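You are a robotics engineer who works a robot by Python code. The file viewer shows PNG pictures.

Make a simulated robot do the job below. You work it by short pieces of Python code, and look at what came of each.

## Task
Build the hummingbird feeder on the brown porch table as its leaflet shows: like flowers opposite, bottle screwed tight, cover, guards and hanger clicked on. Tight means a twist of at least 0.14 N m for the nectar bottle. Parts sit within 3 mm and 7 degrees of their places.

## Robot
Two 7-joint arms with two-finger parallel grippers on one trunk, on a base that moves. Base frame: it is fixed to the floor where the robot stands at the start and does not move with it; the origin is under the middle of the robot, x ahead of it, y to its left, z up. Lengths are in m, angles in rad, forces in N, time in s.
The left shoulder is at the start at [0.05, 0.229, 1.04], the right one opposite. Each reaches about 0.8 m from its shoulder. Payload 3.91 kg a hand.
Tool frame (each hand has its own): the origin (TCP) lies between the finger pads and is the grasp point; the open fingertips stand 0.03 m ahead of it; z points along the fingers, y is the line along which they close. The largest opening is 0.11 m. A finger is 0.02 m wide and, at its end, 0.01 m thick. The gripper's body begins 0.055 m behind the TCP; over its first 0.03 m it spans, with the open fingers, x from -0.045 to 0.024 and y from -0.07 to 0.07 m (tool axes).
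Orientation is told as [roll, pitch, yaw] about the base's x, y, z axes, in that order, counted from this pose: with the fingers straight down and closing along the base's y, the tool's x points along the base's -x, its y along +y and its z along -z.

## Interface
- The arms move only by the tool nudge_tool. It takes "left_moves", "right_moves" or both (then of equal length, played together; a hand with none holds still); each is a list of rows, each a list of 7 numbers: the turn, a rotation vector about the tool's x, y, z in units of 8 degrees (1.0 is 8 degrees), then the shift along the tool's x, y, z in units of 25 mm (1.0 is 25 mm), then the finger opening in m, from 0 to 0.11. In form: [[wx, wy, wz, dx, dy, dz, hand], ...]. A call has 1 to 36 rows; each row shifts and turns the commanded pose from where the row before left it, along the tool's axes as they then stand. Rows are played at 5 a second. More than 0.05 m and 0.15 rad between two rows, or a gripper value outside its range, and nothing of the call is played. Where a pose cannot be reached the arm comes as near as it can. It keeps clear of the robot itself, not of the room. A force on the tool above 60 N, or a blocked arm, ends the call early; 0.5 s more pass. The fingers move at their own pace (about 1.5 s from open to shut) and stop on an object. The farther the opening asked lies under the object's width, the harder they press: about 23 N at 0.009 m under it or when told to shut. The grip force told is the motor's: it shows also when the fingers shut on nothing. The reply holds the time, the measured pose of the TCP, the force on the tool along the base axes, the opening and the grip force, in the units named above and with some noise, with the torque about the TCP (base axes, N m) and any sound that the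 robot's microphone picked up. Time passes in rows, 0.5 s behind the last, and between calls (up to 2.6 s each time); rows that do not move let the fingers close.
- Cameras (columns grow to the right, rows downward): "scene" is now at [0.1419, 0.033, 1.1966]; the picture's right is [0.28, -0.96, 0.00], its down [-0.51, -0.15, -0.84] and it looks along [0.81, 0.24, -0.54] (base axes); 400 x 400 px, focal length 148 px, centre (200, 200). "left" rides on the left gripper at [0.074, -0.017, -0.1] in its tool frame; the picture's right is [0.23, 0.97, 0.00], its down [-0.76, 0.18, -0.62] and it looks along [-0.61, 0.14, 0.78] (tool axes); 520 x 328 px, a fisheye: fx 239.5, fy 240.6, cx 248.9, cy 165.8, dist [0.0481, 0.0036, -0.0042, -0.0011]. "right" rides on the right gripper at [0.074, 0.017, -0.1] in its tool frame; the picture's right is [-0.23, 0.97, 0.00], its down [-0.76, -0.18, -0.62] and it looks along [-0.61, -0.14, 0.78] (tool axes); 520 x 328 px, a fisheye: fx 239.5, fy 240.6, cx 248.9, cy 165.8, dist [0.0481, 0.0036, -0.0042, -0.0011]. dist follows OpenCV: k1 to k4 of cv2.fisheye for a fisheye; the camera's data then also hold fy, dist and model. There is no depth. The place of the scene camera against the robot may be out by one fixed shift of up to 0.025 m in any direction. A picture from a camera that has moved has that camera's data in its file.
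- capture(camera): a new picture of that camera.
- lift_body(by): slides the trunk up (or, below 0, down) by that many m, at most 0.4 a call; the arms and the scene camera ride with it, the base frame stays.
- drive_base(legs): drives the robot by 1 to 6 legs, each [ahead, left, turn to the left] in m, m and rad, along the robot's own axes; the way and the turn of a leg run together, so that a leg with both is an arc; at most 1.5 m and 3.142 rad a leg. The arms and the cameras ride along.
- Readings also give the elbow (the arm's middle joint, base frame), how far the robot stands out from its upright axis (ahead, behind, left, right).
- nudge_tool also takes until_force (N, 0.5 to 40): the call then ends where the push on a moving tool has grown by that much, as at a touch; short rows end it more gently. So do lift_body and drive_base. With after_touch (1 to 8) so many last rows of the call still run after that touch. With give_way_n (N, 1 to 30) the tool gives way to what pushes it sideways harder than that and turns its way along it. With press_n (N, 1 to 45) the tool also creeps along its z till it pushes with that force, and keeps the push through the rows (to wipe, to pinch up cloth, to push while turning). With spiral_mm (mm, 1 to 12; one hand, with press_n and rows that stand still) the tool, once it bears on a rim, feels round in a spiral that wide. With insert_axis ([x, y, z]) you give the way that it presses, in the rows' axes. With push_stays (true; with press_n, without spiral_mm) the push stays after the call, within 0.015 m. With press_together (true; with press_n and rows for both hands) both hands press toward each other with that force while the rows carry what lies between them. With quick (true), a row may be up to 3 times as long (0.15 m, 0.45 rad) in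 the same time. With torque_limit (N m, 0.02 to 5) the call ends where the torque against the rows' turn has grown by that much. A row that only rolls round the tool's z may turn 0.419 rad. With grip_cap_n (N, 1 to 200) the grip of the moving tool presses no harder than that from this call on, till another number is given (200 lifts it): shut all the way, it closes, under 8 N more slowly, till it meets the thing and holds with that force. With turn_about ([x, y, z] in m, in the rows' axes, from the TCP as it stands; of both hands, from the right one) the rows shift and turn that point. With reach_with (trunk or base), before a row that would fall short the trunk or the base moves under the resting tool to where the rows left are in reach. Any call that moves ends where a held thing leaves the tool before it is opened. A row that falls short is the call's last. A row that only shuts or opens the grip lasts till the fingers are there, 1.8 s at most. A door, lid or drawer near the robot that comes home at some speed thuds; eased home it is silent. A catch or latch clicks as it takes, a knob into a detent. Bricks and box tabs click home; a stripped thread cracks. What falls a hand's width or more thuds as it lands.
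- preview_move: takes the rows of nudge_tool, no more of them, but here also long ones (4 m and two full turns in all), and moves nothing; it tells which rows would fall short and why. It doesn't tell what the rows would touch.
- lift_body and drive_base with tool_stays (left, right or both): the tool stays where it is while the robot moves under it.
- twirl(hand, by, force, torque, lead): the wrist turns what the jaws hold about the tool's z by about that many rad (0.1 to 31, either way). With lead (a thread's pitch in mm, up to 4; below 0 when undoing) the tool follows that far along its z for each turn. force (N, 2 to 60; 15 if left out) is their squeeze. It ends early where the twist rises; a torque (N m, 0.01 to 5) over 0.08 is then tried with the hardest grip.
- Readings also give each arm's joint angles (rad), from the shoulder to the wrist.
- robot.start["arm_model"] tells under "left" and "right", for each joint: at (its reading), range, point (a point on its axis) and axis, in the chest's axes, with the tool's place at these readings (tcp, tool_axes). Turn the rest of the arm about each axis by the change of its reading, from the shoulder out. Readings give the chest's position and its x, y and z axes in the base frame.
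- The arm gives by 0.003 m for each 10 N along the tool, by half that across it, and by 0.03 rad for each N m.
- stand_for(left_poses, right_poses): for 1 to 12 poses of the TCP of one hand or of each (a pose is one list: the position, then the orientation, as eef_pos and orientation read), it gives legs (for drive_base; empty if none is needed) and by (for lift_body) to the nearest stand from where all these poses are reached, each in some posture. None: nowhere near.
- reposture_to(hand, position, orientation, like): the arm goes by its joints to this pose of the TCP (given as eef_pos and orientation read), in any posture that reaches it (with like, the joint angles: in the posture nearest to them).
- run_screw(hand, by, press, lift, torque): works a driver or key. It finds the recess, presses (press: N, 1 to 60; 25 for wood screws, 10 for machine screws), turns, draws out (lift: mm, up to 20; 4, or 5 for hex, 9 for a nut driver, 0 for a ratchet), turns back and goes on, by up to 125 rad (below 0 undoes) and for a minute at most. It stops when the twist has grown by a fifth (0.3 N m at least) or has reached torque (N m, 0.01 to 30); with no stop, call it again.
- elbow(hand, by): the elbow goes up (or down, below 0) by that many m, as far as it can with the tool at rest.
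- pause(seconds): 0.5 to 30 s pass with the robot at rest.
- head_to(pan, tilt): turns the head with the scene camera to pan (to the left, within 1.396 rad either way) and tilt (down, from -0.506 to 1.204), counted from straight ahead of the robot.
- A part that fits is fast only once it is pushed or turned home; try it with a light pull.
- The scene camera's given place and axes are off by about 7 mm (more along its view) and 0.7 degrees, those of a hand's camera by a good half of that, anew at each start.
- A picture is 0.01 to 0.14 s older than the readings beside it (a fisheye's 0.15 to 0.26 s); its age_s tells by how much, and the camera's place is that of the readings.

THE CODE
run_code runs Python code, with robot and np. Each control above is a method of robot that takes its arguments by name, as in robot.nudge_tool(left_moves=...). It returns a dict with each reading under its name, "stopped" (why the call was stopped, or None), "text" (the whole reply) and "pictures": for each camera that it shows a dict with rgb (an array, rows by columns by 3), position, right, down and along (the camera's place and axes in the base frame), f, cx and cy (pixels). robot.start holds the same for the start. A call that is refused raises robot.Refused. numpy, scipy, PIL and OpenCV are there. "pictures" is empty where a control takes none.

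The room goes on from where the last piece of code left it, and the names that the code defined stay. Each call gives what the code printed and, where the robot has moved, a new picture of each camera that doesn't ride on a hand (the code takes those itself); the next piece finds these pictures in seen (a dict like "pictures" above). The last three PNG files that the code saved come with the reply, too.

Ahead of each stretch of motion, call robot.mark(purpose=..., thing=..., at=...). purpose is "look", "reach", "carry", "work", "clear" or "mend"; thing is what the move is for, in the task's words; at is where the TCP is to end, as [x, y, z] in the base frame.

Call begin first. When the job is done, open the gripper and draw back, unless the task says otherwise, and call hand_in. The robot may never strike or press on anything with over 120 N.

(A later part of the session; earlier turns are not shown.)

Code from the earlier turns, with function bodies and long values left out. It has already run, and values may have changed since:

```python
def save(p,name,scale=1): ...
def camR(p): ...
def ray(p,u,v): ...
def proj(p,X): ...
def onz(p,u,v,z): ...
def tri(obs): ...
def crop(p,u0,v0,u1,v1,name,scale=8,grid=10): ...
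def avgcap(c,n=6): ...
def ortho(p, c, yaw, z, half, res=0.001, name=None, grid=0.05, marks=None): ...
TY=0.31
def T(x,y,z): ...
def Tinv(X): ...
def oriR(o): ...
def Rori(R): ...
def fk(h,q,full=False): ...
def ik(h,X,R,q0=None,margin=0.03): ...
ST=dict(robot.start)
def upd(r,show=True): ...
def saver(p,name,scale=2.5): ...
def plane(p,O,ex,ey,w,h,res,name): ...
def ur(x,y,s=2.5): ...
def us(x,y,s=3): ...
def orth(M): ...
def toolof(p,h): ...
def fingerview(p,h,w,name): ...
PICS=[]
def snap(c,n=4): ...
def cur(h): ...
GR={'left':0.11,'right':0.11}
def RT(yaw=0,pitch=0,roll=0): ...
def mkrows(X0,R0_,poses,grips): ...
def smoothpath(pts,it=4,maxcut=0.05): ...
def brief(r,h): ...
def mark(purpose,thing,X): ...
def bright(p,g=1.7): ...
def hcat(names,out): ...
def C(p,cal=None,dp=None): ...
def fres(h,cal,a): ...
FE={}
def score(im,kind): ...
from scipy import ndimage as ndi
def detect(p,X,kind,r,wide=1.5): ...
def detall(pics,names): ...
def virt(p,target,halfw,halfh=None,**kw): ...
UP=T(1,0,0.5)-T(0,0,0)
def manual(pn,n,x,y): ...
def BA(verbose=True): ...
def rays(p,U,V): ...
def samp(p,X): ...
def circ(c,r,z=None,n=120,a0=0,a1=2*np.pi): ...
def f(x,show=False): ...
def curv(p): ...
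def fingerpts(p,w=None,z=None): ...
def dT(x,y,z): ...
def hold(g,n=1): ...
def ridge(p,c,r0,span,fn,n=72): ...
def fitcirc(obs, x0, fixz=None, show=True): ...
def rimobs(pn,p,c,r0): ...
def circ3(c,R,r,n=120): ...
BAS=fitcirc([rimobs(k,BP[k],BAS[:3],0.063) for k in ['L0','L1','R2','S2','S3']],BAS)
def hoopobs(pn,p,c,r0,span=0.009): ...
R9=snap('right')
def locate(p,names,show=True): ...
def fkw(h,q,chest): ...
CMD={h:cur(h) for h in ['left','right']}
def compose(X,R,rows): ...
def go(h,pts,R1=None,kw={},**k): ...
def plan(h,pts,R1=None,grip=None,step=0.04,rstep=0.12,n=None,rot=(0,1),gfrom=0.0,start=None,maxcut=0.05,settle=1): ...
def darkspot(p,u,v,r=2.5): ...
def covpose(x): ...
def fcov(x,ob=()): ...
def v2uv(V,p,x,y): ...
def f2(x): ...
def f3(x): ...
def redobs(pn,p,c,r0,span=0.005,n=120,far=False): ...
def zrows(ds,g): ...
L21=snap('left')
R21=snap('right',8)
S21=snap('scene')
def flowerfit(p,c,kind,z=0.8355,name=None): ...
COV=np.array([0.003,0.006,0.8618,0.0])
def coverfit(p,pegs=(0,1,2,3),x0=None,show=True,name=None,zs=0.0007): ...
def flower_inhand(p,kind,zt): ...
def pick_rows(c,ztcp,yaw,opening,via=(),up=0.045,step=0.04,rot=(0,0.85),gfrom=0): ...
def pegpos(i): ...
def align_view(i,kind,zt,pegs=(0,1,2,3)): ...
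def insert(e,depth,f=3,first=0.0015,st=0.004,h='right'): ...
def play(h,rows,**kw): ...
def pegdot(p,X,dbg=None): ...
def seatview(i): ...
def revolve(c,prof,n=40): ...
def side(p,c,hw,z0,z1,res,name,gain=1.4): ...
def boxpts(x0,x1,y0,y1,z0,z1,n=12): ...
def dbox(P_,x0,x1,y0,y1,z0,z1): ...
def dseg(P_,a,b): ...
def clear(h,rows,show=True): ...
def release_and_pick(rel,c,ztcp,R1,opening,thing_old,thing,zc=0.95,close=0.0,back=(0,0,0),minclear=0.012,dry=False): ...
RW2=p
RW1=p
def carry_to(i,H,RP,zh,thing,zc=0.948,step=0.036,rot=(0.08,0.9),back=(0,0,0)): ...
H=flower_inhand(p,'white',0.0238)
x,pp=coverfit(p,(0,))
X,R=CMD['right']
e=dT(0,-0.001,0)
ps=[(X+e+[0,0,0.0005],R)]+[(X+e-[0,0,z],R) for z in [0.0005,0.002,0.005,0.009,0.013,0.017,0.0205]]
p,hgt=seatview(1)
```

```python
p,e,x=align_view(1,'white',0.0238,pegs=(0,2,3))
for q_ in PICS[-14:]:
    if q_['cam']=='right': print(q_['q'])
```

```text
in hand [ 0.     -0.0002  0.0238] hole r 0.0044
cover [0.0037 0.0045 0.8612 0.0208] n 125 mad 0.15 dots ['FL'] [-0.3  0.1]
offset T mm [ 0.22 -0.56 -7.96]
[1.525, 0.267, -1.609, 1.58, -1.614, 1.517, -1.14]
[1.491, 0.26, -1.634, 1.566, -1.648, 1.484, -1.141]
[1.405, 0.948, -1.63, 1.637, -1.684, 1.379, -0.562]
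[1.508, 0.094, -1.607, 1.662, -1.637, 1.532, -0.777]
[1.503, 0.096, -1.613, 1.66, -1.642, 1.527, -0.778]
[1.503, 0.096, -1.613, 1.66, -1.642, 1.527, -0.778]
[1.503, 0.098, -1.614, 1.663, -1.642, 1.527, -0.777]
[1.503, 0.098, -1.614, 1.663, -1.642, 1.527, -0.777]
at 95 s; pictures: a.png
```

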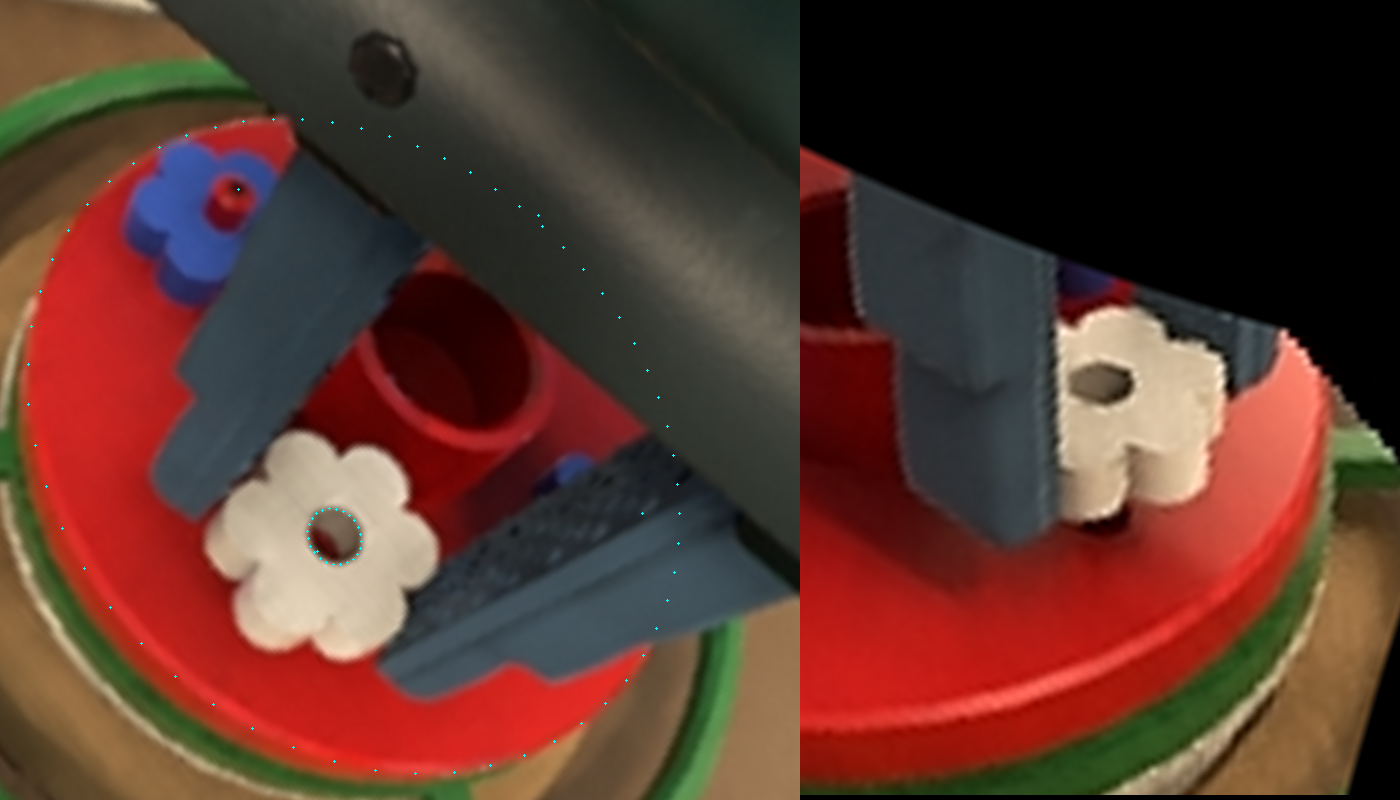

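```python
Xb=CMD['right'][0].copy(); m0=cur('right')[0]
mark('work','white flower',Xb-[0,0,0.0155])
r=play('right',hold(0.0,3),press_n=6,spiral_mm=2)
p,hgt=seatview(1)
```

```text
t 113.5 right T [-0.0294  0.0428  0.8974] ori [ 0.0041  0.0024 -0.8012] F [-1.3  0.7  7.6] M [-0.06  0.04  0.02] w 0.0323 gf 23.3 stopped: None
   q [1.478, 0.084, -1.635, 1.641, -1.669, 1.501, -0.784] elbow [-0.0529 -0.2569  1.11  ] chest z 1.1387
   >> left_mean force: [0.0, -0.02, 0.01]
   >> right_mean force: [-0.86, 0.08, 5.61]
   >> right joints allow a turn about the tool's z of: [3.84, -2.094]
   >> the right tool went since the first touch: [-0.0004, 0.0046, -0.0001]
   meas-pred mm [  0.9   4.9 -14.6]
cover [0.0017 0.0048 0.8622 0.005 ] n 102 mad 0.08 dots [] []
tool above cover edge 0.0352 CMD [-0.0294  0.0428  0.8974]
at 113 s; pictures: scene, a.png
```

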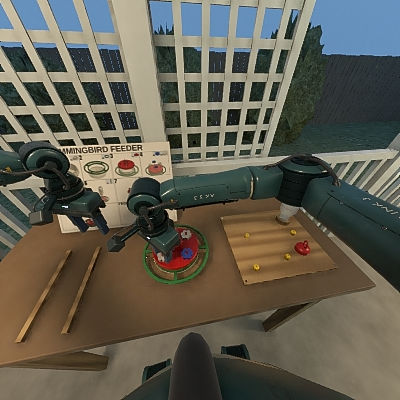

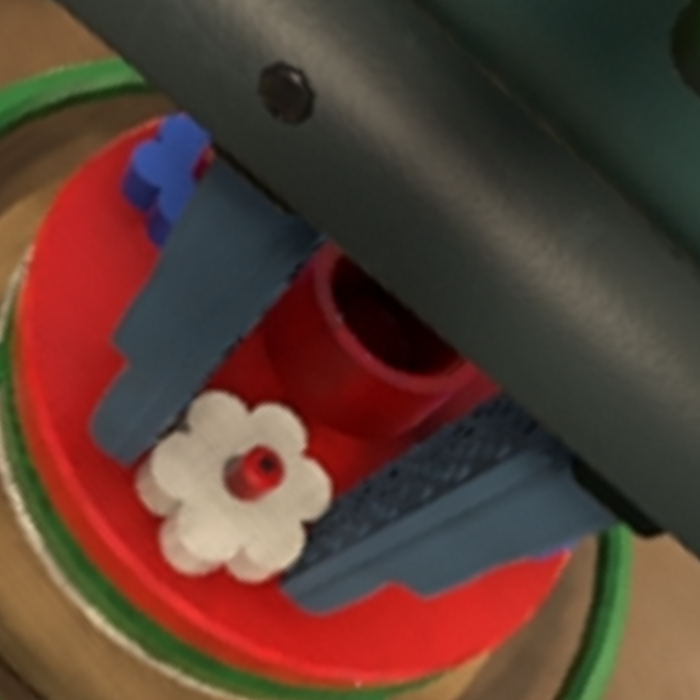

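```python
l=snap('left'); s_=snap('scene'); PB=p
def spokes(p,z=0.849,c=None):
    q=C(p); x=fitcirc([hoopobs('',p,np.r_[BAS[:2],0.8457],0.0974)],np.r_[BAS[:2],0.8457,0.0974],fixz=0.8457,show=False); out={}
    for k,n in enumerate(['far','left','near','right']):
        a=np.linspace(-0.35,0.35,141); im=samp(q,np.stack([circ(x[:3],r,z=z,n=141,a0=k*np.pi/2-0.35,a1=k*np.pi/2+0.355) for r in(0.083,0.086,0.089)])).mean(0)
        g=im[:,1]-np.maximum(im[:,0],im[:,2]); w=(g-0.5*g.max()).clip(0)
        if g.max()>12 and (w>0).sum()<40: out[n]=round(float(np.degrees((a*w).sum()/w.sum())),1)
    print('ring centre',Tinv(x[:3]),'spokes deg',out); return out
for q_ in (L21,l,S21,s_,PB): spokes(q_)
COV[3]=-0.1; COV[:2]=[0.002,0.005]
coverfit(PB,(1,)); coverfit(l,(0,1,3))
for i,q_ in enumerate([L21,l,s_]): ortho(bright(C(q_),1.3),BAS[:3],TY,0.849,0.125,0.0005,'t%d.png'%i,grid=0.05)
hcat(['t0.png','t1.png','t2.png'],'a.png')
```

```text
ring centre [0.0015 0.007  0.8457] spokes deg {'far': 1.1, 'left': -0.6}
ring centre [-0.0014  0.0061  0.8457] spokes deg {'far': -2.1, 'left': -5.0}
ring centre [0.0041 0.0039 0.8457] spokes deg {'left': 1.0, 'near': 0.0, 'right': -1.5}
ring centre [0.0018 0.0046 0.8457] spokes deg {'left': -3.5, 'near': -3.7, 'right': -5.3}
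ring centre [-0.0002  0.0057  0.8457] spokes deg {'left': -5.0, 'near': -6.5}
cover [ 0.0014  0.005   0.8618 -0.0855] n 105 mad 0.17 dots ['NL'] [0.1 0.2]
cover [ 0.0012  0.0034  0.862  -0.1   ] n 55 mad 0.27 dots [] []
at 113 s; pictures: a.png
```

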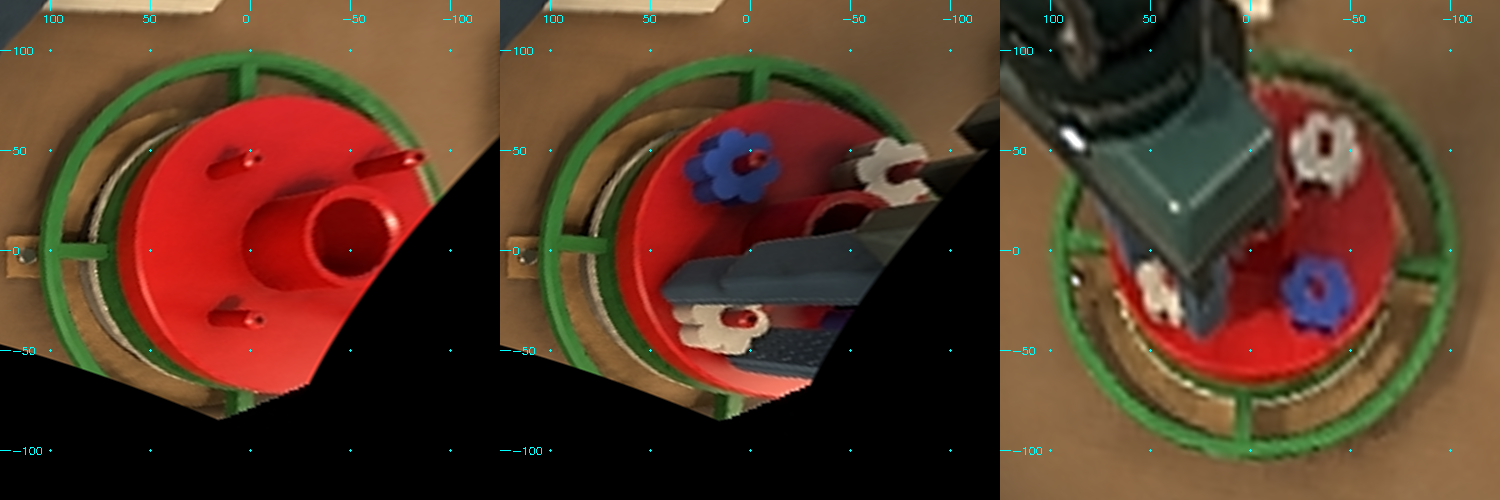

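```python
X,R=CMD['right']
mark('mend','white flower',X+dT(-0.0018,-0.004,0))
ps=[(X+dT(*d),R) for d in [(0,0,0.003),(-0.0009,-0.002,0.003),(-0.0018,-0.004,0.003)]]
play('right',mkrows(X,R,ps,[0.0]*3)+hold(0.0,1))
p=snap('right'); COV[3]=-0.01; x,pp=coverfit(p,(1,)); spokes(snap('scene'))
X,R=locate(p,['jL','g2','g3'])
CMD['right']=(X,CMD['right'][1]); print(Tinv(X))
virt(bright(C(p),1.4),T(*x[:3]),0.11,px=700,name='a.png',up=UP,overlay=[pp]);
```

```text
t 114.3 right T [-0.0303  0.0394  0.8989] ori [ 0.0016  0.0021 -0.7834] F [0.1 5.1 0.4] M [ 0.13 -0.02  0.  ] w 0.0323 gf 22.9 stopped: None
   q [1.482, 0.093, -1.634, 1.655, -1.665, 1.504, -0.796] elbow [-0.0537 -0.2596  1.1098] chest z 1.1386
   >> right joints allow a turn about the tool's z of: [3.84, -2.094]
   meas-pred mm [ 0.9  0.6 -1.5]
cover [ 0.0023  0.0038  0.8622 -0.0438] n 111 mad 0.12 dots ['NL'] [-0.1  0.1]
ring centre [0.0036 0.0029 0.8457] spokes deg {'left': -2.0, 'near': -3.3, 'right': -5.6}
no features
[-0.0303  0.0394  0.8989]
at 114 s; pictures: scene, a.png
```

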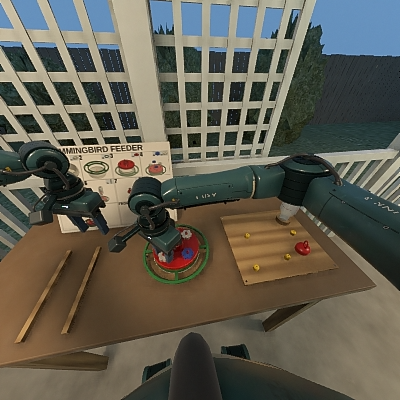

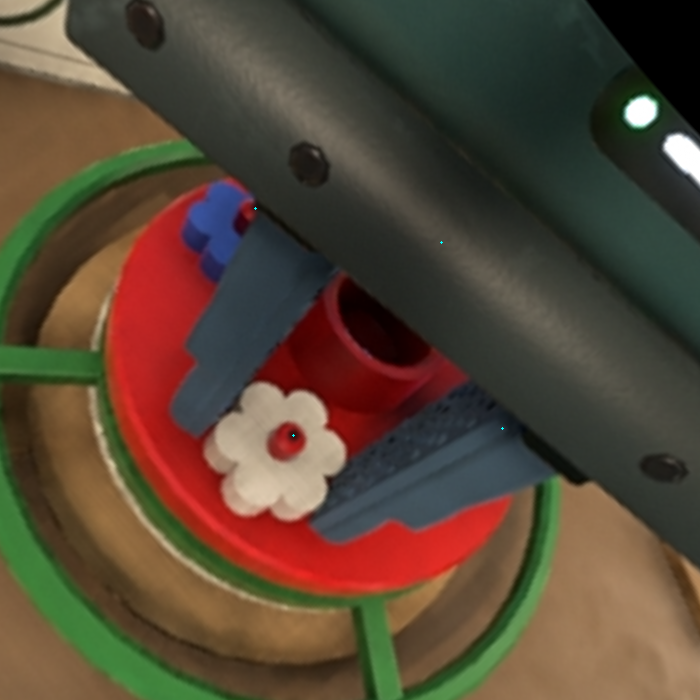

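```python
CMD['right']=(T(-0.0310,0.0388,0.9000),RT(-0.80))
release_and_pick(0.042,FE['g1']['X'],0.8592,RT(-0.5),0.03,'white flower','guard')
p=snap('right'); X,R=locate(p,['g2','g3','g4','jR'])
def guard_inhand(p,zt,axis=None):
    X,R=C(p)['tool']; c=X+R@[0,0,zt] if np.isscalar(zt) else X+R@zt; q=C(p); res=0.0001
    im=ortho(q,c,TY,c[2],0.010,res).astype(float); n=im.shape[0]; g=im[...,0]+im[...,1]-2*im[...,2]
    A,B=np.meshgrid(0.010-np.arange(n)*res,0.010-np.arange(n)*res,indexing='ij')
    g=ndi.gaussian_filter(g,3); k=ndi.grey_closing(g,size=(45,45))-g; k[np.hypot(A,B)>0.0055]=0
    i=np.unravel_index(k.argmax(),k.shape); w=(k-0.5*k.max()).clip(0)*(np.hypot(A-A[i],B-B[i])<0.002)
    H=R.T@(c+dT((A*w).sum()/w.sum(),(B*w).sum()/w.sum(),0)-X); print('guard top in hand',H); return H
H=guard_inhand(p,X[2]-0.8417)
virt(bright(C(p),1.4),X+R@H,0.03,px=600,name='t0.png',overlay=[X+R@H,circ(X+R@H-[0,0,0.0035],0.0077,n=24),circ(X+R@H-[0,0,0.0155],0.0077,n=24)],up=UP)
l=snap('left'); virt(bright(C(l),1.3),T(*COV[:3]),0.09,px=600,name='t1.png'); hcat(['t0.png','t1.png'],'a.png'); COV[3]=-0.04; coverfit(l);
```

```text
clearance {'bottle': (0.077, 'body', 10), 'hanger': (0.113, 'body', 12)} q end [ 1.41  0.89 -1.66  1.87 -1.73  1.4  -1.64]
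t 115.3 right T [-0.0302  0.0389  0.8988] ori [ 0.0021  0.0025 -0.7835] F [ 0.9  0.5 -0.4] M [ 0.01 -0.03 -0.03] w 0.0422 gf 0.1 stopped: None
   q [1.482, 0.094, -1.634, 1.655, -1.665, 1.504, -0.796] elbow [-0.0537 -0.2599  1.1099] chest z 1.1386
   >> left_mean force: [-0.34, 0.08, 0.03]
   >> right_mean force: [-0.26, 0.36, -0.34]
   >> right joints allow a turn about the tool's z of: [3.84, -2.094]
   meas-pred mm [ 0.8  0.1 -1.2]
t 119.2 right T [ 0.0259 -0.2395  0.8567] ori [-0.0005  0.0001 -0.483 ] F [1.6 1.4 2.8] M [ 0.1  -0.07  0.02] w 0.0145 gf 22.7 stopped: None
   q [1.407, 0.876, -1.655, 1.852, -1.731, 1.401, -1.67] elbow [-0.1552 -0.4746  1.1011] chest z 1.1386
   >> left_mean force: [0.2, 0.07, -0.28]
   >> right_mean force: [0.0, 1.2, 2.52]
   >> right joints allow a turn about the tool's z of: [4.712, -1.222]
   meas-pred mm [ 5.1  1.7 -2.3]
no features
guard top in hand [0.0048 0.0001 0.015 ]
cover [ 0.0013  0.0032  0.8617 -0.0393] n 74 mad 0.17 dots ['FR'] [-0.2  0.3]
at 119 s; pictures: scene, a.png
```

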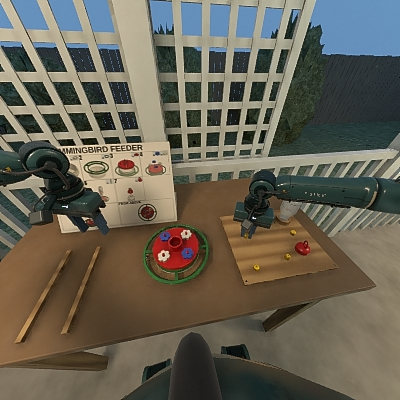

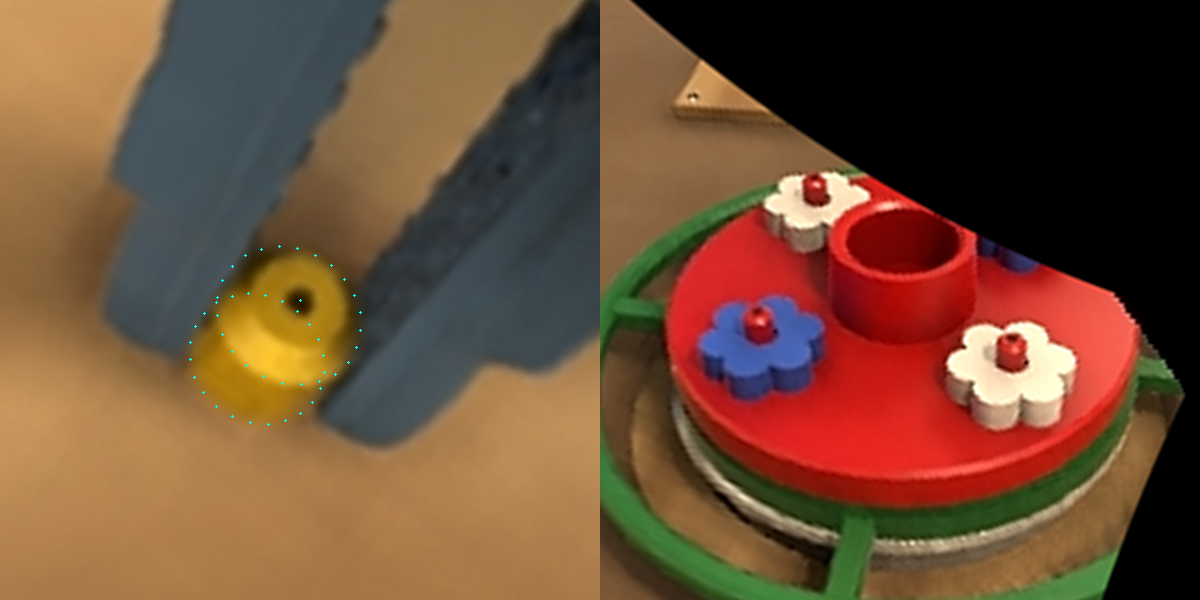

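```python
X,R=cur('right'); CMD['right']=(X,R)
mark('mend','guard',X+R@[0.0048,0,-0.003])
rows=[[0,0,0,0,0,0,0.021],[0,0,0,0.001/.025,0,-0.003/.025,0.021],[0,0,0,0.0038/.025,0,-0.001/.025,0.021],[0,0,0,0,0,0,0.021]]+hold(0.0,2)
play('right',rows)
p=snap('right'); X,R=locate(p,['g2','g3','g4','jR']); CMD['right']=(X,R)
H=guard_inhand(p,X[2]-0.8417)
virt(bright(C(p),1.4),X+R@H,0.03,px=600,name='a.png',overlay=[X+R@H,circ(X+R@H-[0,0,0.0035],0.0075,n=24),circ(X+R@H-[0,0,0.0155],0.0075,n=24)],up=UP);
```

```text
t 121.1 right T [ 0.0195 -0.2391  0.8612] ori [-0.0017  0.0007 -0.4818] F [ 0.6 -0.1  0.2] M [-0.    0.03  0.03] w 0.0144 gf 22.9 stopped: None
   q [1.41, 0.885, -1.651, 1.878, -1.731, 1.408, -1.653] elbow [-0.1576 -0.4785  1.1034] chest z 1.1385
   >> left_mean force: [0.01, -0.19, -0.21]
   >> right_mean force: [-0.09, 0.05, -0.01]
   >> right joints allow a turn about the tool's z of: [4.712, -1.222]
   meas-pred mm [-2.2 -1.8  0.5]
located ['g3'] res [0.1] dp [ 0.3 -0.9  1.3 -0.3  0.1  0.2] T [ 0.0194 -0.24    0.8625]
guard top in hand [-0.0018 -0.0003  0.0208]
at 121 s; pictures: scene, a.png
```

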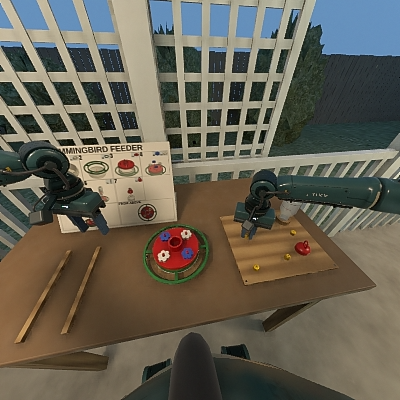

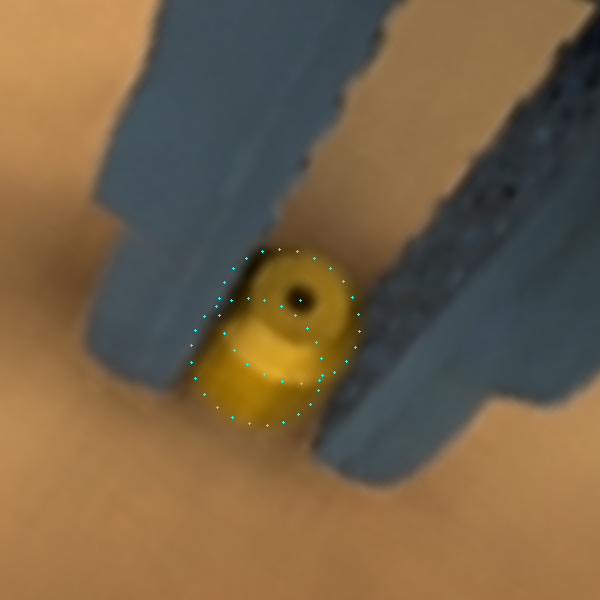

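```python
CMD['right']=(T(0.0196,-0.2397,0.8612),cur('right')[1])
ZT=0.0193; H=guard_inhand(p,ZT)
COV[:]=[0.0025,0.0048,0.862,-0.04]
def guard_view(i,zt,pegs=(0,1,2,3)):
    p=snap('right',6); X,R=C(p)['tool']; H=guard_inhand(p,zt); x,pp=coverfit(p,pegs); G=X+R@H
    e=pp[i]-G; print('offset T mm (model)',((Tinv(pp[i])-Tinv(G))*1000).round(2))
    if i in pegs:
        uv,ok,_=pegdot(p,pp[i]); P_=onz(C(p),*uv,pp[i][2]); print('direct',ok,((Tinv(P_)-Tinv(G))*1000).round(2))
        if ok: e=(e+P_-G)/2
    l=snap('left')
    virt(bright(C(p),1.4),T(*x[:3]),0.08,px=800,name='t0.png',overlay=[G,circ(T(*x[:3]),0.0701,n=60),pp],up=UP)
    virt(bright(C(l),1.3),pp[i]+[0,0,0.005],0.04,0.053,px=600,name='t1.png'); hcat(['t0.png','t1.png'],'a.png')
    return p,e,x
r=carry_to(0,H,-0.45,0.934,'guard',zc=0.955)
if not r['stopped']: p,e,x=guard_view(0,ZT)
```

```text
guard top in hand [-0.0009 -0.0001  0.0193]
clearance {'bottle': (0.079, 'body', 1), 'hanger': (0.119, 'body', 0)} q end [ 1.54  0.06 -1.58  1.4  -1.6   1.55 -1.36]
t 124.6 right T [0.0393 0.0385 0.9335] ori [ 0.0012  0.0019 -0.4577] F [-0.2  0.3  0.3] M [ 0.01  0.01 -0.01] w 0.0144 gf 23.0 stopped: None
   q [1.541, 0.058, -1.581, 1.391, -1.595, 1.552, -1.354] elbow [-0.0541 -0.2484  1.1285] chest z 1.139
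   >> left_mean force: [0.04, 0.14, -0.14]
   >> right_mean force: [0.04, -0.11, -0.1]
   >> right joints allow a turn about the tool's z of: [4.363, -1.571]
   meas-pred mm [ 2.3  0.7 -0.5]
guard top in hand [-0.0009 -0.      0.0193]
cover [ 0.0022  0.0061  0.8623 -0.0448] n 132 mad 0.15 dots ['FL', 'NL', 'NR', 'FR'] [-0.2  0.4 -0.3  0.2 -0.1  0.1  0.  -0.3]
offset T mm (model) [ -2.38   0.43 -32.94]
direct 1 [ -2.51   0.7  -32.94]
at 125 s; pictures: scene, a.png
```

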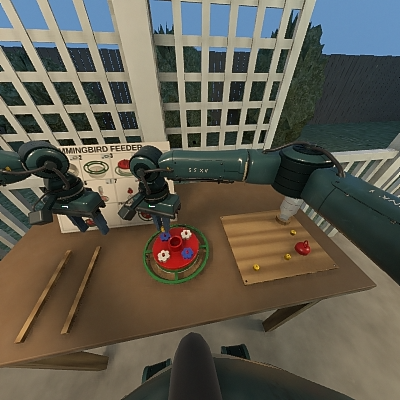

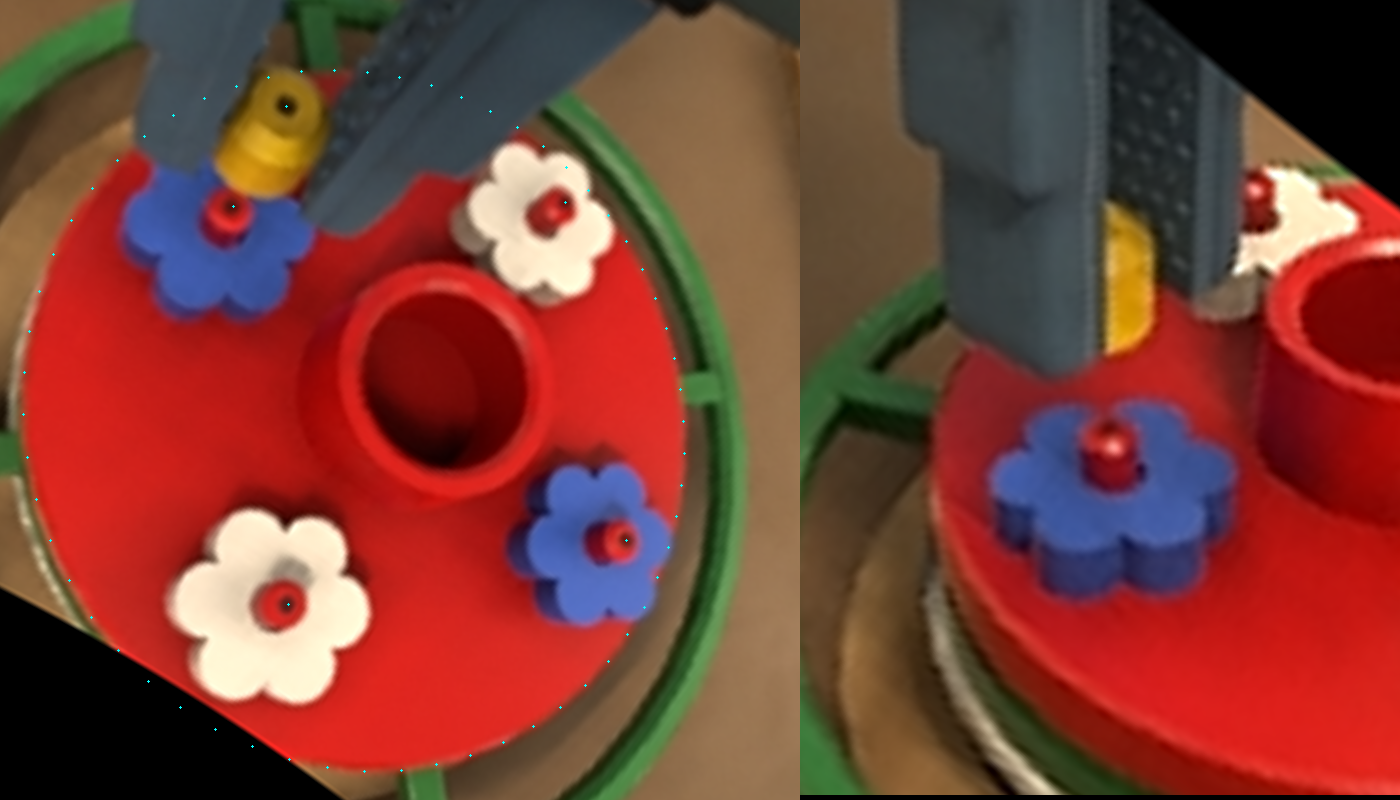

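```python
CMD['right']=(T(0.0392,0.0378,0.9337),RT(-0.458))
def lower(e,gap,extra,f=4,h='right'):
    X,R=CMD[h]; e=np.r_[e[:2],0]
    n=int(np.ceil((gap-0.002)/0.0048)); zs=list(np.arange(1,n+1)/n*(gap-0.002))+list(np.arange(gap+0.0005,gap+extra+0.002,0.0025))
    ps=[(X+e*min(1,(k+1)/2)-[0,0,z],R) for k,z in enumerate(zs)]
    return play(h,mkrows(X,R,ps,[GR[h]]*len(ps)),until_force=f)
mark('work','guard',CMD['right'][0]+e*[1,1,0]-[0,0,0.026])
r=lower(e,-e[2]-0.0155,0.011)
p,e,x=guard_view(0,ZT,(1,2,3))
```

```text
t 127.1 right T [0.0368 0.0393 0.909 ] ori [ 0.0014  0.001  -0.4578] F [-0.4 -0.3 -1.2] M [-0.   -0.01 -0.01] w 0.0144 gf 23.4 stopped: stopped in row 9 (right hand): the force on the tool changed by as much as was asked; the commanded pose now lies on the row's line, as far along as the tool got
   q [1.504, 0.056, -1.611, 1.393, -1.627, 1.515, -1.347] elbow [-0.0548 -0.2472  1.1191] chest z 1.1389
   >> right joints allow a turn about the tool's z of: [4.363, -1.571]
   >> heard: snap
   >> stopped in row 9 (right hand): the force on the tool changed by as much as was asked; the commanded pose now lies on the row's line, as far along as the tool got
   meas-pred mm [0.  0.9 3.2]
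guard top in hand [-0.0009 -0.0001  0.0193]
cover [ 0.0027  0.0058  0.8618 -0.0503] n 144 mad 0.18 dots ['NL', 'NR', 'FR'] [-0.1  0.5 -0.2  0.2 -0.3 -0.1]
offset T mm (model) [ 0.7  -0.89 -8.89]
at 127 s; pictures: scene, a.png
```

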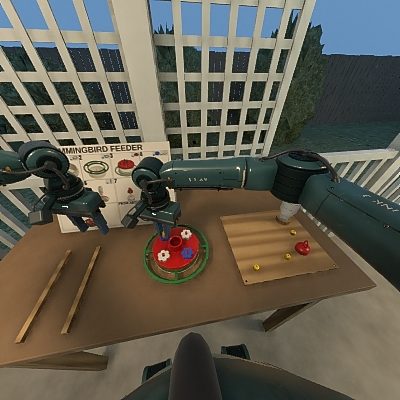

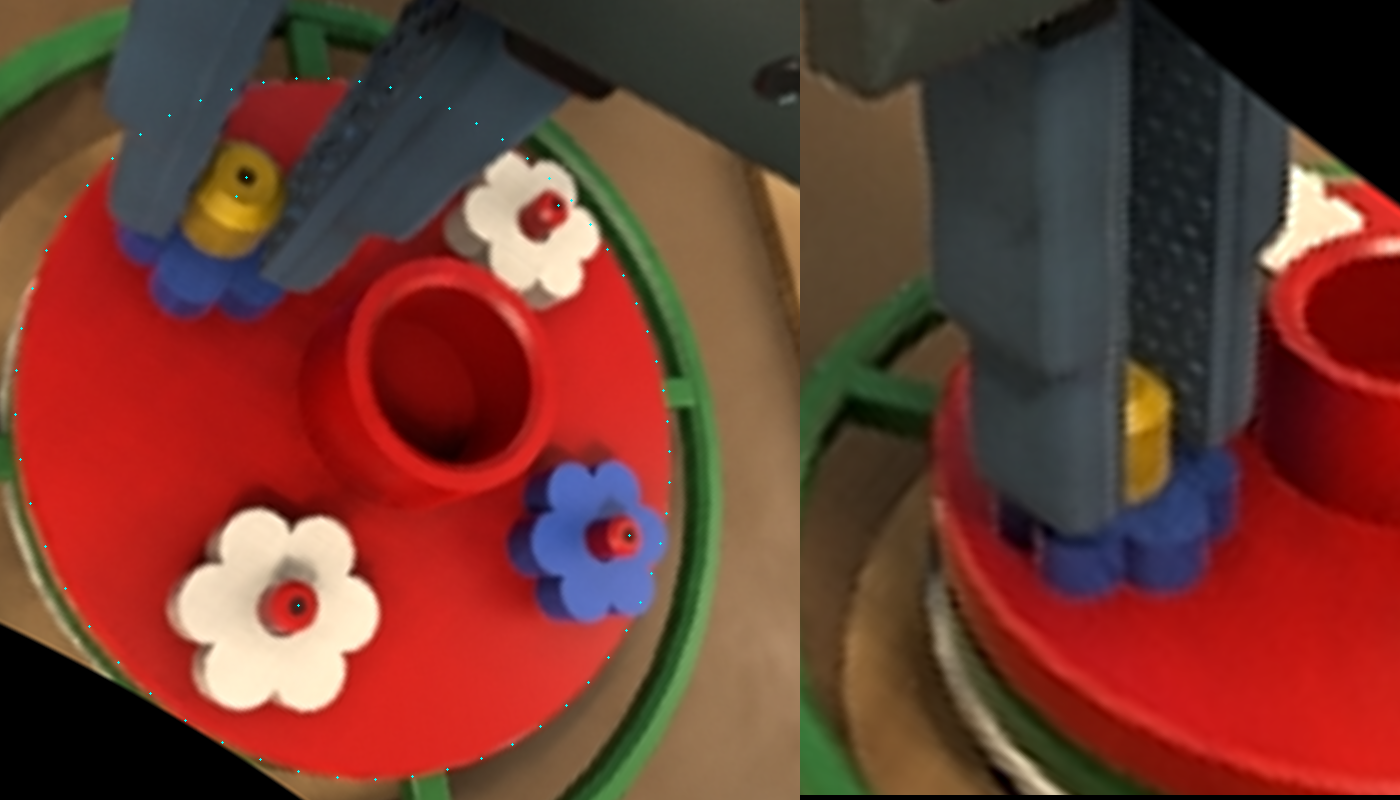

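```python
def rel_height(i,zt,pegs):
    p=snap('right'); X,R=C(p)['tool']; H=guard_inhand(p,zt); x,pp=coverfit(p,pegs,zs=0.003,show=False); G=X+R@H
    print('   guard top over port tip mm %.1f'%((G-pp[i])[2]*1000),'cover',x); return p
def press_pull(i,zt):
    pegs=[k for k in range(4) if k!=i and k not in DONE]
    X,R=CMD['right']; g=GR['right']; Z=np.array([0,0,1.])
    rel_height(i,zt,pegs)
    play('right',mkrows(X,R,[(X-0.002*Z,R),(X-0.004*Z,R),(X-0.004*Z,R)],[g]*3)); p1=rel_height(i,zt,pegs); l1=snap('left')
    X1,R=CMD['right']
    play('right',mkrows(X1,R,[(X1+0.0035*Z,R),(X1+0.0058*Z,R)],[g]*2)+hold(g,2)); p2=rel_height(i,zt,pegs); l2=snap('left')
    for k,(a,b) in enumerate([(p1,p2),(l1,l2)]):
        q=C(a); q['rgb']=128+3*(b['rgb']-a['rgb']); virt(q,T(*COV[:3]),0.12,px=650,name='t%d.png'%k,up=UP if k==0 else (0,0,1))
    hcat(['t0.png','t1.png'],'b.png')
DONE=[]
press_pull(0,ZT)
```

```text
guard top in hand [-0.0009 -0.      0.0193]
   guard top over port tip mm 8.9 cover [ 0.0027  0.0058  0.8618 -0.0501]
t 127.7 right T [0.0368 0.0392 0.9089] ori [ 0.0021  0.0006 -0.4579] F [-0.9 -0.3  6.6] M [-0.04 -0.02 -0.01] w 0.0144 gf 23.4 stopped: None
   q [1.504, 0.054, -1.611, 1.393, -1.628, 1.513, -1.349] elbow [-0.0548 -0.2472  1.1191] chest z 1.1391
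   >> right joints allow a turn about the tool's z of: [4.363, -1.571]
   meas-pred mm [0.  0.8 3.9]
guard top in hand [-0.0009 -0.0001  0.0193]
   guard top over port tip mm 8.7 cover [ 0.0027  0.0058  0.8619 -0.0508]
t 128.6 right T [0.0368 0.0392 0.9123] ori [ 0.0037  0.0011 -0.4579] F [-0.9  0.1 -1.4] M [ 0.04 -0.02  0.  ] w 0.0144 gf 22.6 stopped: None
   q [1.508, 0.058, -1.607, 1.398, -1.625, 1.517, -1.347] elbow [-0.0559 -0.2504  1.1191] chest z 1.1389
   >> left_mean force: [0.76, 0.04, 0.53]
   >> right_mean force: [0.01, -0.01, -1.54]
   >> right joints allow a turn about the tool's z of: [4.363, -1.571]
   meas-pred mm [0.  0.8 1.3]
guard top in hand [-0.0009 -0.0001  0.0193]
   guard top over port tip mm 9.9 cover [ 0.0029  0.0058  0.864  -0.0454]
at 129 s; pictures: scene, b.png
```

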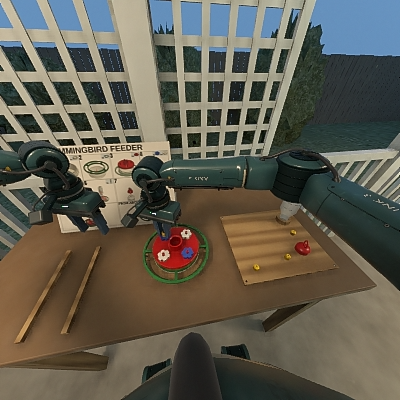

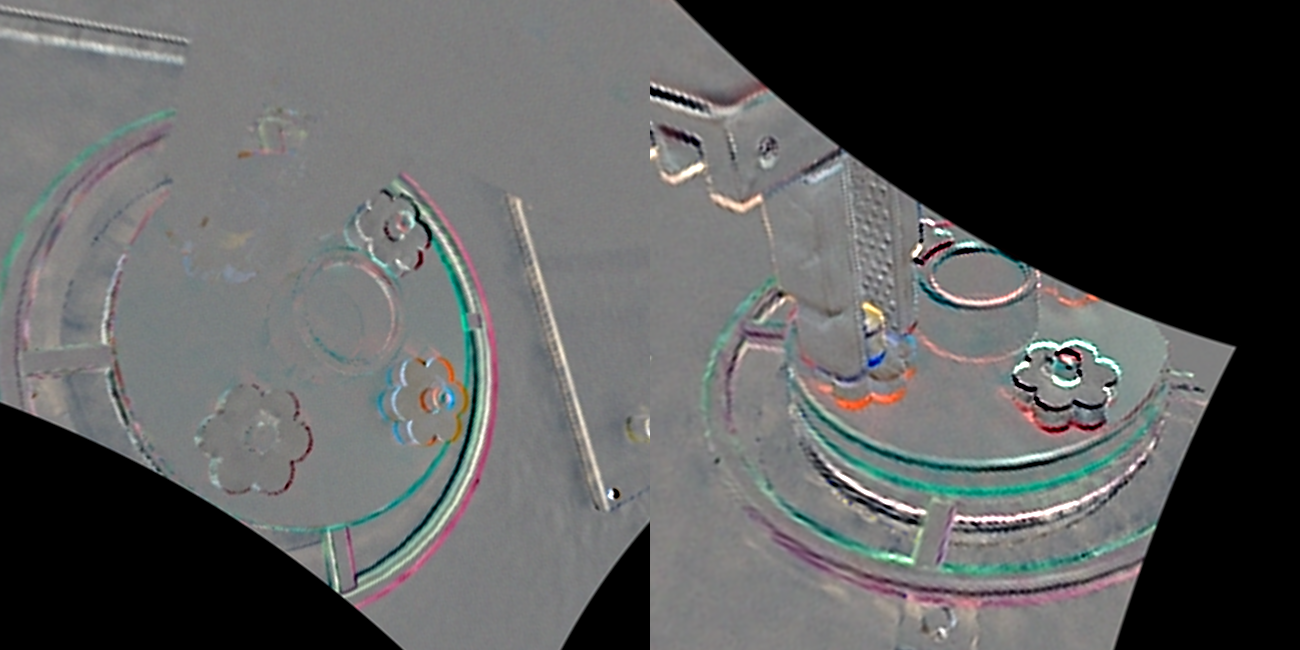

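```python
def setdown(d):
    X,R=CMD['right']; play('right',mkrows(X,R,[(X-[0,0,d],R)],[GR['right']]))
CMD['right']=(CMD['right'][0]+[0,0,0.0013],CMD['right'][1])
setdown(0.0033); DONE.append(0)
def fetch_guard(n,R1,feats,**k):
    global ZT,H
    release_and_pick(0.026,FE[n]['X'],0.8602,R1,0.026,'guard','guard',zc=0.958,**k)
    p=snap('right'); X0=p['tool'][0].copy(); X,R=locate(p,feats)
    ZT=(X0[2]+CMD['right'][0][2])/2-0.8418; H=guard_inhand(p,ZT); G=X+R@H
    virt(bright(C(p),1.4),G,0.03,px=500,name='c.png',overlay=[G,circ(G-[0,0,0.0035],0.0075,n=24),circ(G-[0,0,0.0155],0.0075,n=24)],up=UP)
    return abs(H[0])<0.003 and abs(H[1])<0.001 and 0.013<ST['right_gripper_width']<0.0165
COV[:]=[0.0023,0.0052,0.862,-0.047]
if fetch_guard('g2',RT(-0.45),['g3','g4','jR']):
    r=carry_to(3,H,-0.45,0.9148+ZT,'guard',zc=0.955)
    if not r['stopped']: p,e,x=guard_view(3,ZT,(1,2,3))
```

```text
t 129.2 right T [0.0365 0.039  0.9095] ori [ 0.0025 -0.0008 -0.4583] F [1.7 0.4 1.5] M [-0.01 -0.04  0.  ] w 0.0144 gf 22.9 stopped: None
   q [1.504, 0.056, -1.611, 1.393, -1.628, 1.513, -1.347] elbow [-0.0509 -0.2475  1.1174] chest z 1.139
   >> right joints allow a turn about the tool's z of: [4.363, -1.571]
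   meas-pred mm [-0.3  0.5  0.4]
clearance {'bottle': (0.142, 'forearm', 4), 'hanger': (0.102, 'body', 14)} q end [ 1.38  1.01 -1.71  2.29 -1.85  1.42 -1.39]
t 129.8 right T [0.0373 0.0386 0.9083] ori [ 0.0018 -0.0021 -0.4529] F [0.1 0.7 0.5] M [ 0.01 -0.03 -0.01] w 0.0256 gf 0.2 stopped: None
   q [1.504, 0.054, -1.614, 1.396, -1.632, 1.511, -1.351] elbow [-0.0535 -0.2481  1.1166] chest z 1.1389
   >> left_mean force: [-0.15, -0.4, 0.01]
   >> right_mean force: [1.12, -0.09, 1.22]
   >> right joints allow a turn about the tool's z of: [4.363, -1.571]
   meas-pred mm [ 0.6  0.1 -0.8]
t 133.7 right T [-0.0894 -0.2221  0.8596] ori [-0.0003 -0.006  -0.4442] F [ 0.4 -0.4 -0.4] M [ 0.03 -0.02  0.03] w 0.0148 gf 23.3 stopped: None
   q [1.379, 1.011, -1.705, 2.297, -1.854, 1.421, -1.388] elbow [-0.1868 -0.5029  1.0992] chest z 1.1365
   >> left_mean force: [-0.11, -0.06, 0.11]
   >> right_mean force: [0.0, -0.15, -0.12]
   >> right joints allow a turn about the tool's z of: [4.363, -1.571]
   meas-pred mm [ 1.   0.6 -0.5]
no features
guard top in hand [ 0.0006 -0.0001  0.018 ]
clearance {'bottle': (0.141, 'forearm', 7), 'hanger': (0.106, 'body', 0)} q end [ 1.54  0.27 -1.58  1.6  -1.6   1.55 -1.38]
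t 136.8 right T [ 0.0365 -0.0313  0.9314] ori [ 0.0022 -0.0009 -0.4442] F [ 0.7 -0.2 -0.7] M [ 0.    0.   -0.01] w 0.0148 gf 23.0 stopped: None
   q [1.536, 0.276, -1.574, 1.599, -1.606, 1.557, -1.379] elbow [-0.06   -0.3161  1.1262] chest z 1.1362
   >> left_mean force: [0.07, 0.21, 0.27]
   >> right_mean force: [0.15, 0.11, 0.17]
   >> right joints allow a turn about the tool's z of: [4.363, -1.571]
   meas-pred mm [ 1.3 -0.8 -1.4]
guard top in hand [ 0.0006 -0.0001  0.018 ]
cover [ 0.0036  0.005   0.8615 -0.0423] n 105 mad 0.14 dots ['NR', 'FR'] [-0.  -0.1  0.1 -0. ]
offset T mm (model) [  0.05   0.81 -32.9 ]
direct 1 [  0.04   0.68 -32.9 ]
at 137 s; pictures: scene, c.png, a.png
```

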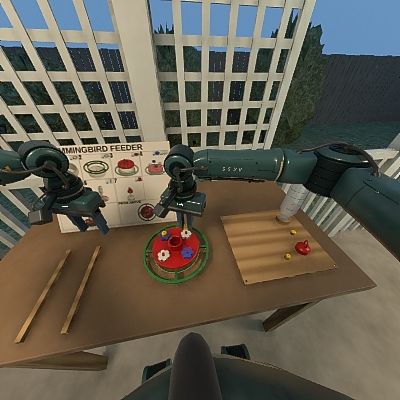

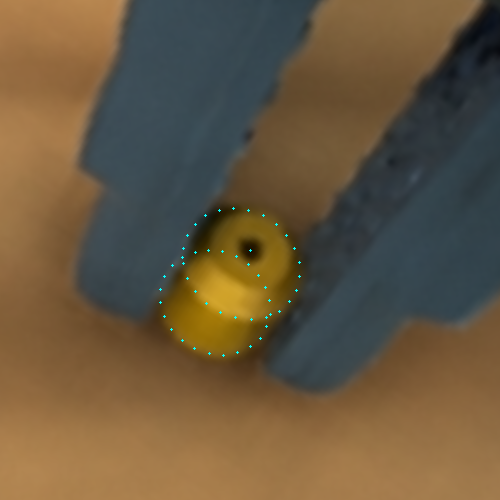

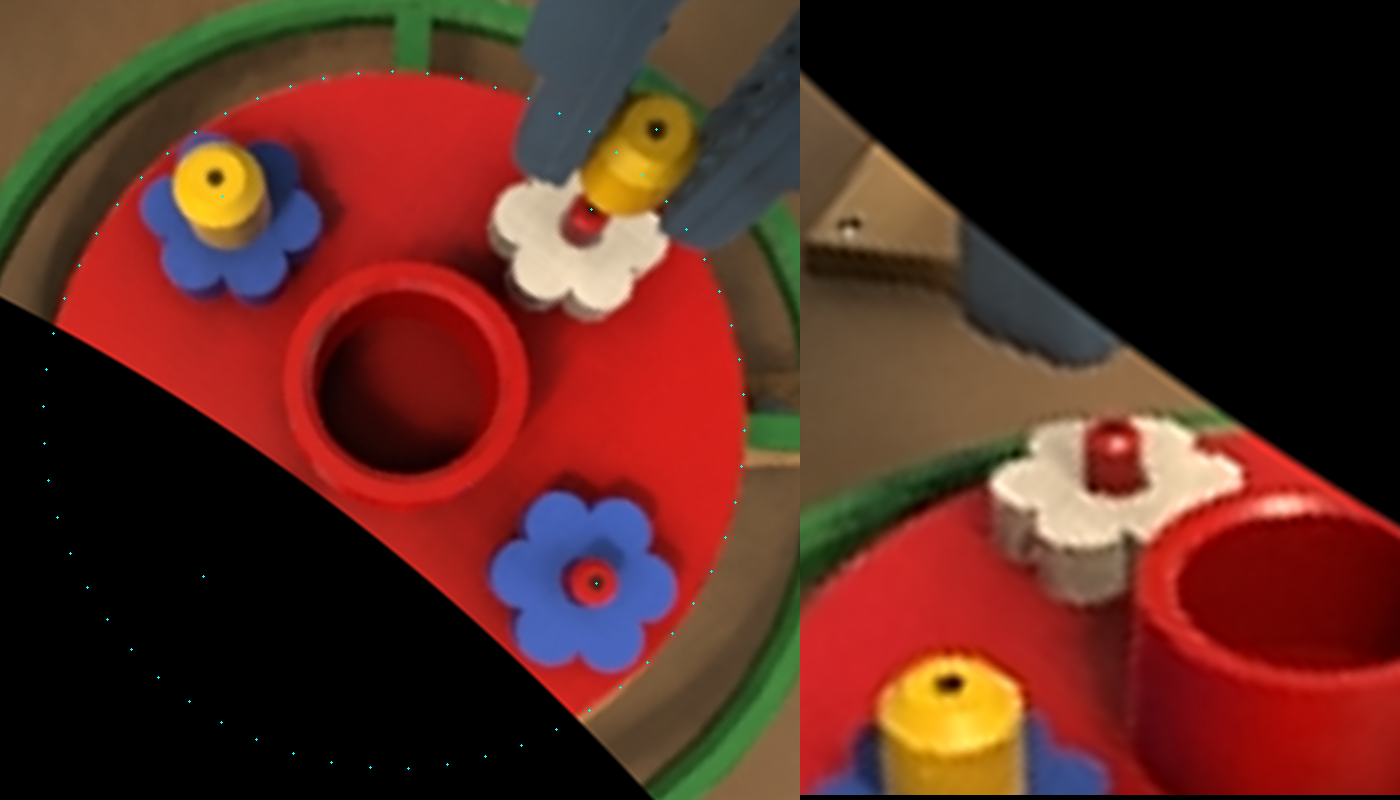

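```python
def press_pull(i,zt):
    pegs=[k for k in range(4) if k!=i and k not in DONE]
    X,R=CMD['right']; X=X+[0,0,0.001]; CMD['right']=(X,R); g=GR['right']; Z=np.array([0,0,1.])
    p1=rel_height(i,zt,pegs); l1=snap('left'); z0=cur('right')[0][2]
    play('right',mkrows(X,R,[(X-0.0025*Z,R),(X-0.005*Z,R),(X-0.005*Z,R),(X-0.002*Z,R),(X+0.001*Z,R)],[g]*5)+hold(g,2))
    p2=rel_height(i,zt,pegs); l2=snap('left'); rise=cur('right')[0][2]-z0; print('rise',rise)
    for k,(a,b) in enumerate([(p1,p2),(l1,l2)]):
        q=C(a); q['rgb']=128+3*(b['rgb']-a['rgb']); virt(q,T(*COV[:3]),0.12,px=650,name='t%d.png'%k,up=UP if k==0 else (0,0,1))
    hcat(['t0.png','t1.png'],'b.png'); return rise
def put_guard(i,e):
    mark('work','guard',CMD['right'][0]+e*[1,1,0]-[0,0,0.0245])
    r=lower(e,-e[2]-0.0155,0.011)
    guard_view(i,ZT,[k for k in range(4) if k!=i and k not in DONE])
    if 'snap' in r['text']: return press_pull(i,ZT)
rise=put_guard(3,e*[0.8,0.8,1])
```

```text
t 139.3 right T [ 0.036  -0.0294  0.9074] ori [ 0.0019 -0.001  -0.4459] F [ 0.4 -0.1  0.1] M [-0.03 -0.05 -0.02] w 0.0148 gf 23.2 stopped: stopped in row 9 (right hand): the force on the tool changed by as much as was asked; the commanded pose now lies on the row's line, as far along as the tool got
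   q [1.496, 0.271, -1.604, 1.588, -1.644, 1.518, -1.381] elbow [-0.061  -0.3144  1.1127] chest z 1.1362
   >> right joints allow a turn about the tool's z of: [4.363, -1.571]
   >> heard: snap
   >> stopped in row 9 (right hand): the force on the tool changed by as much as was asked; the commanded pose now lies on the row's line, as far along as the tool got
   meas-pred mm [0.7 0.5 2.5]
guard top in hand [ 0.0006 -0.0001  0.018 ]
cover [ 0.0031  0.0063  0.8622 -0.043 ] n 95 mad 0.1 dots ['NR'] [-0. -0.]
offset T mm (model) [ 0.05  0.17 -8.16]
guard top in hand [ 0.0005 -0.0001  0.018 ]
   guard top over port tip mm 8.1 cover [ 0.0031  0.0063  0.8622 -0.0435]
t 140.8 right T [ 0.036  -0.0294  0.9074] ori [ 0.002  -0.0009 -0.4459] F [-0.4  0.2  0.9] M [ 0.02  0.02 -0.01] w 0.0148 gf 22.4 stopped: None
   q [1.496, 0.272, -1.602, 1.59, -1.644, 1.518, -1.381] elbow [-0.061  -0.3144  1.1127] chest z 1.1361
   >> left_mean force: [0.25, 0.08, 0.19]
   >> right_mean force: [0.5, 0.25, -0.14]
   >> right joints allow a turn about the tool's z of: [4.363, -1.571]
   meas-pred mm [ 0.6  0.5 -2. ]
guard top in hand [ 0.0005 -0.0001  0.018 ]
   guard top over port tip mm 8.1 cover [ 0.003   0.0063  0.8622 -0.0418]
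rise -6.07617360515178e-06
at 141 s; pictures: scene, a.png, b.png
```

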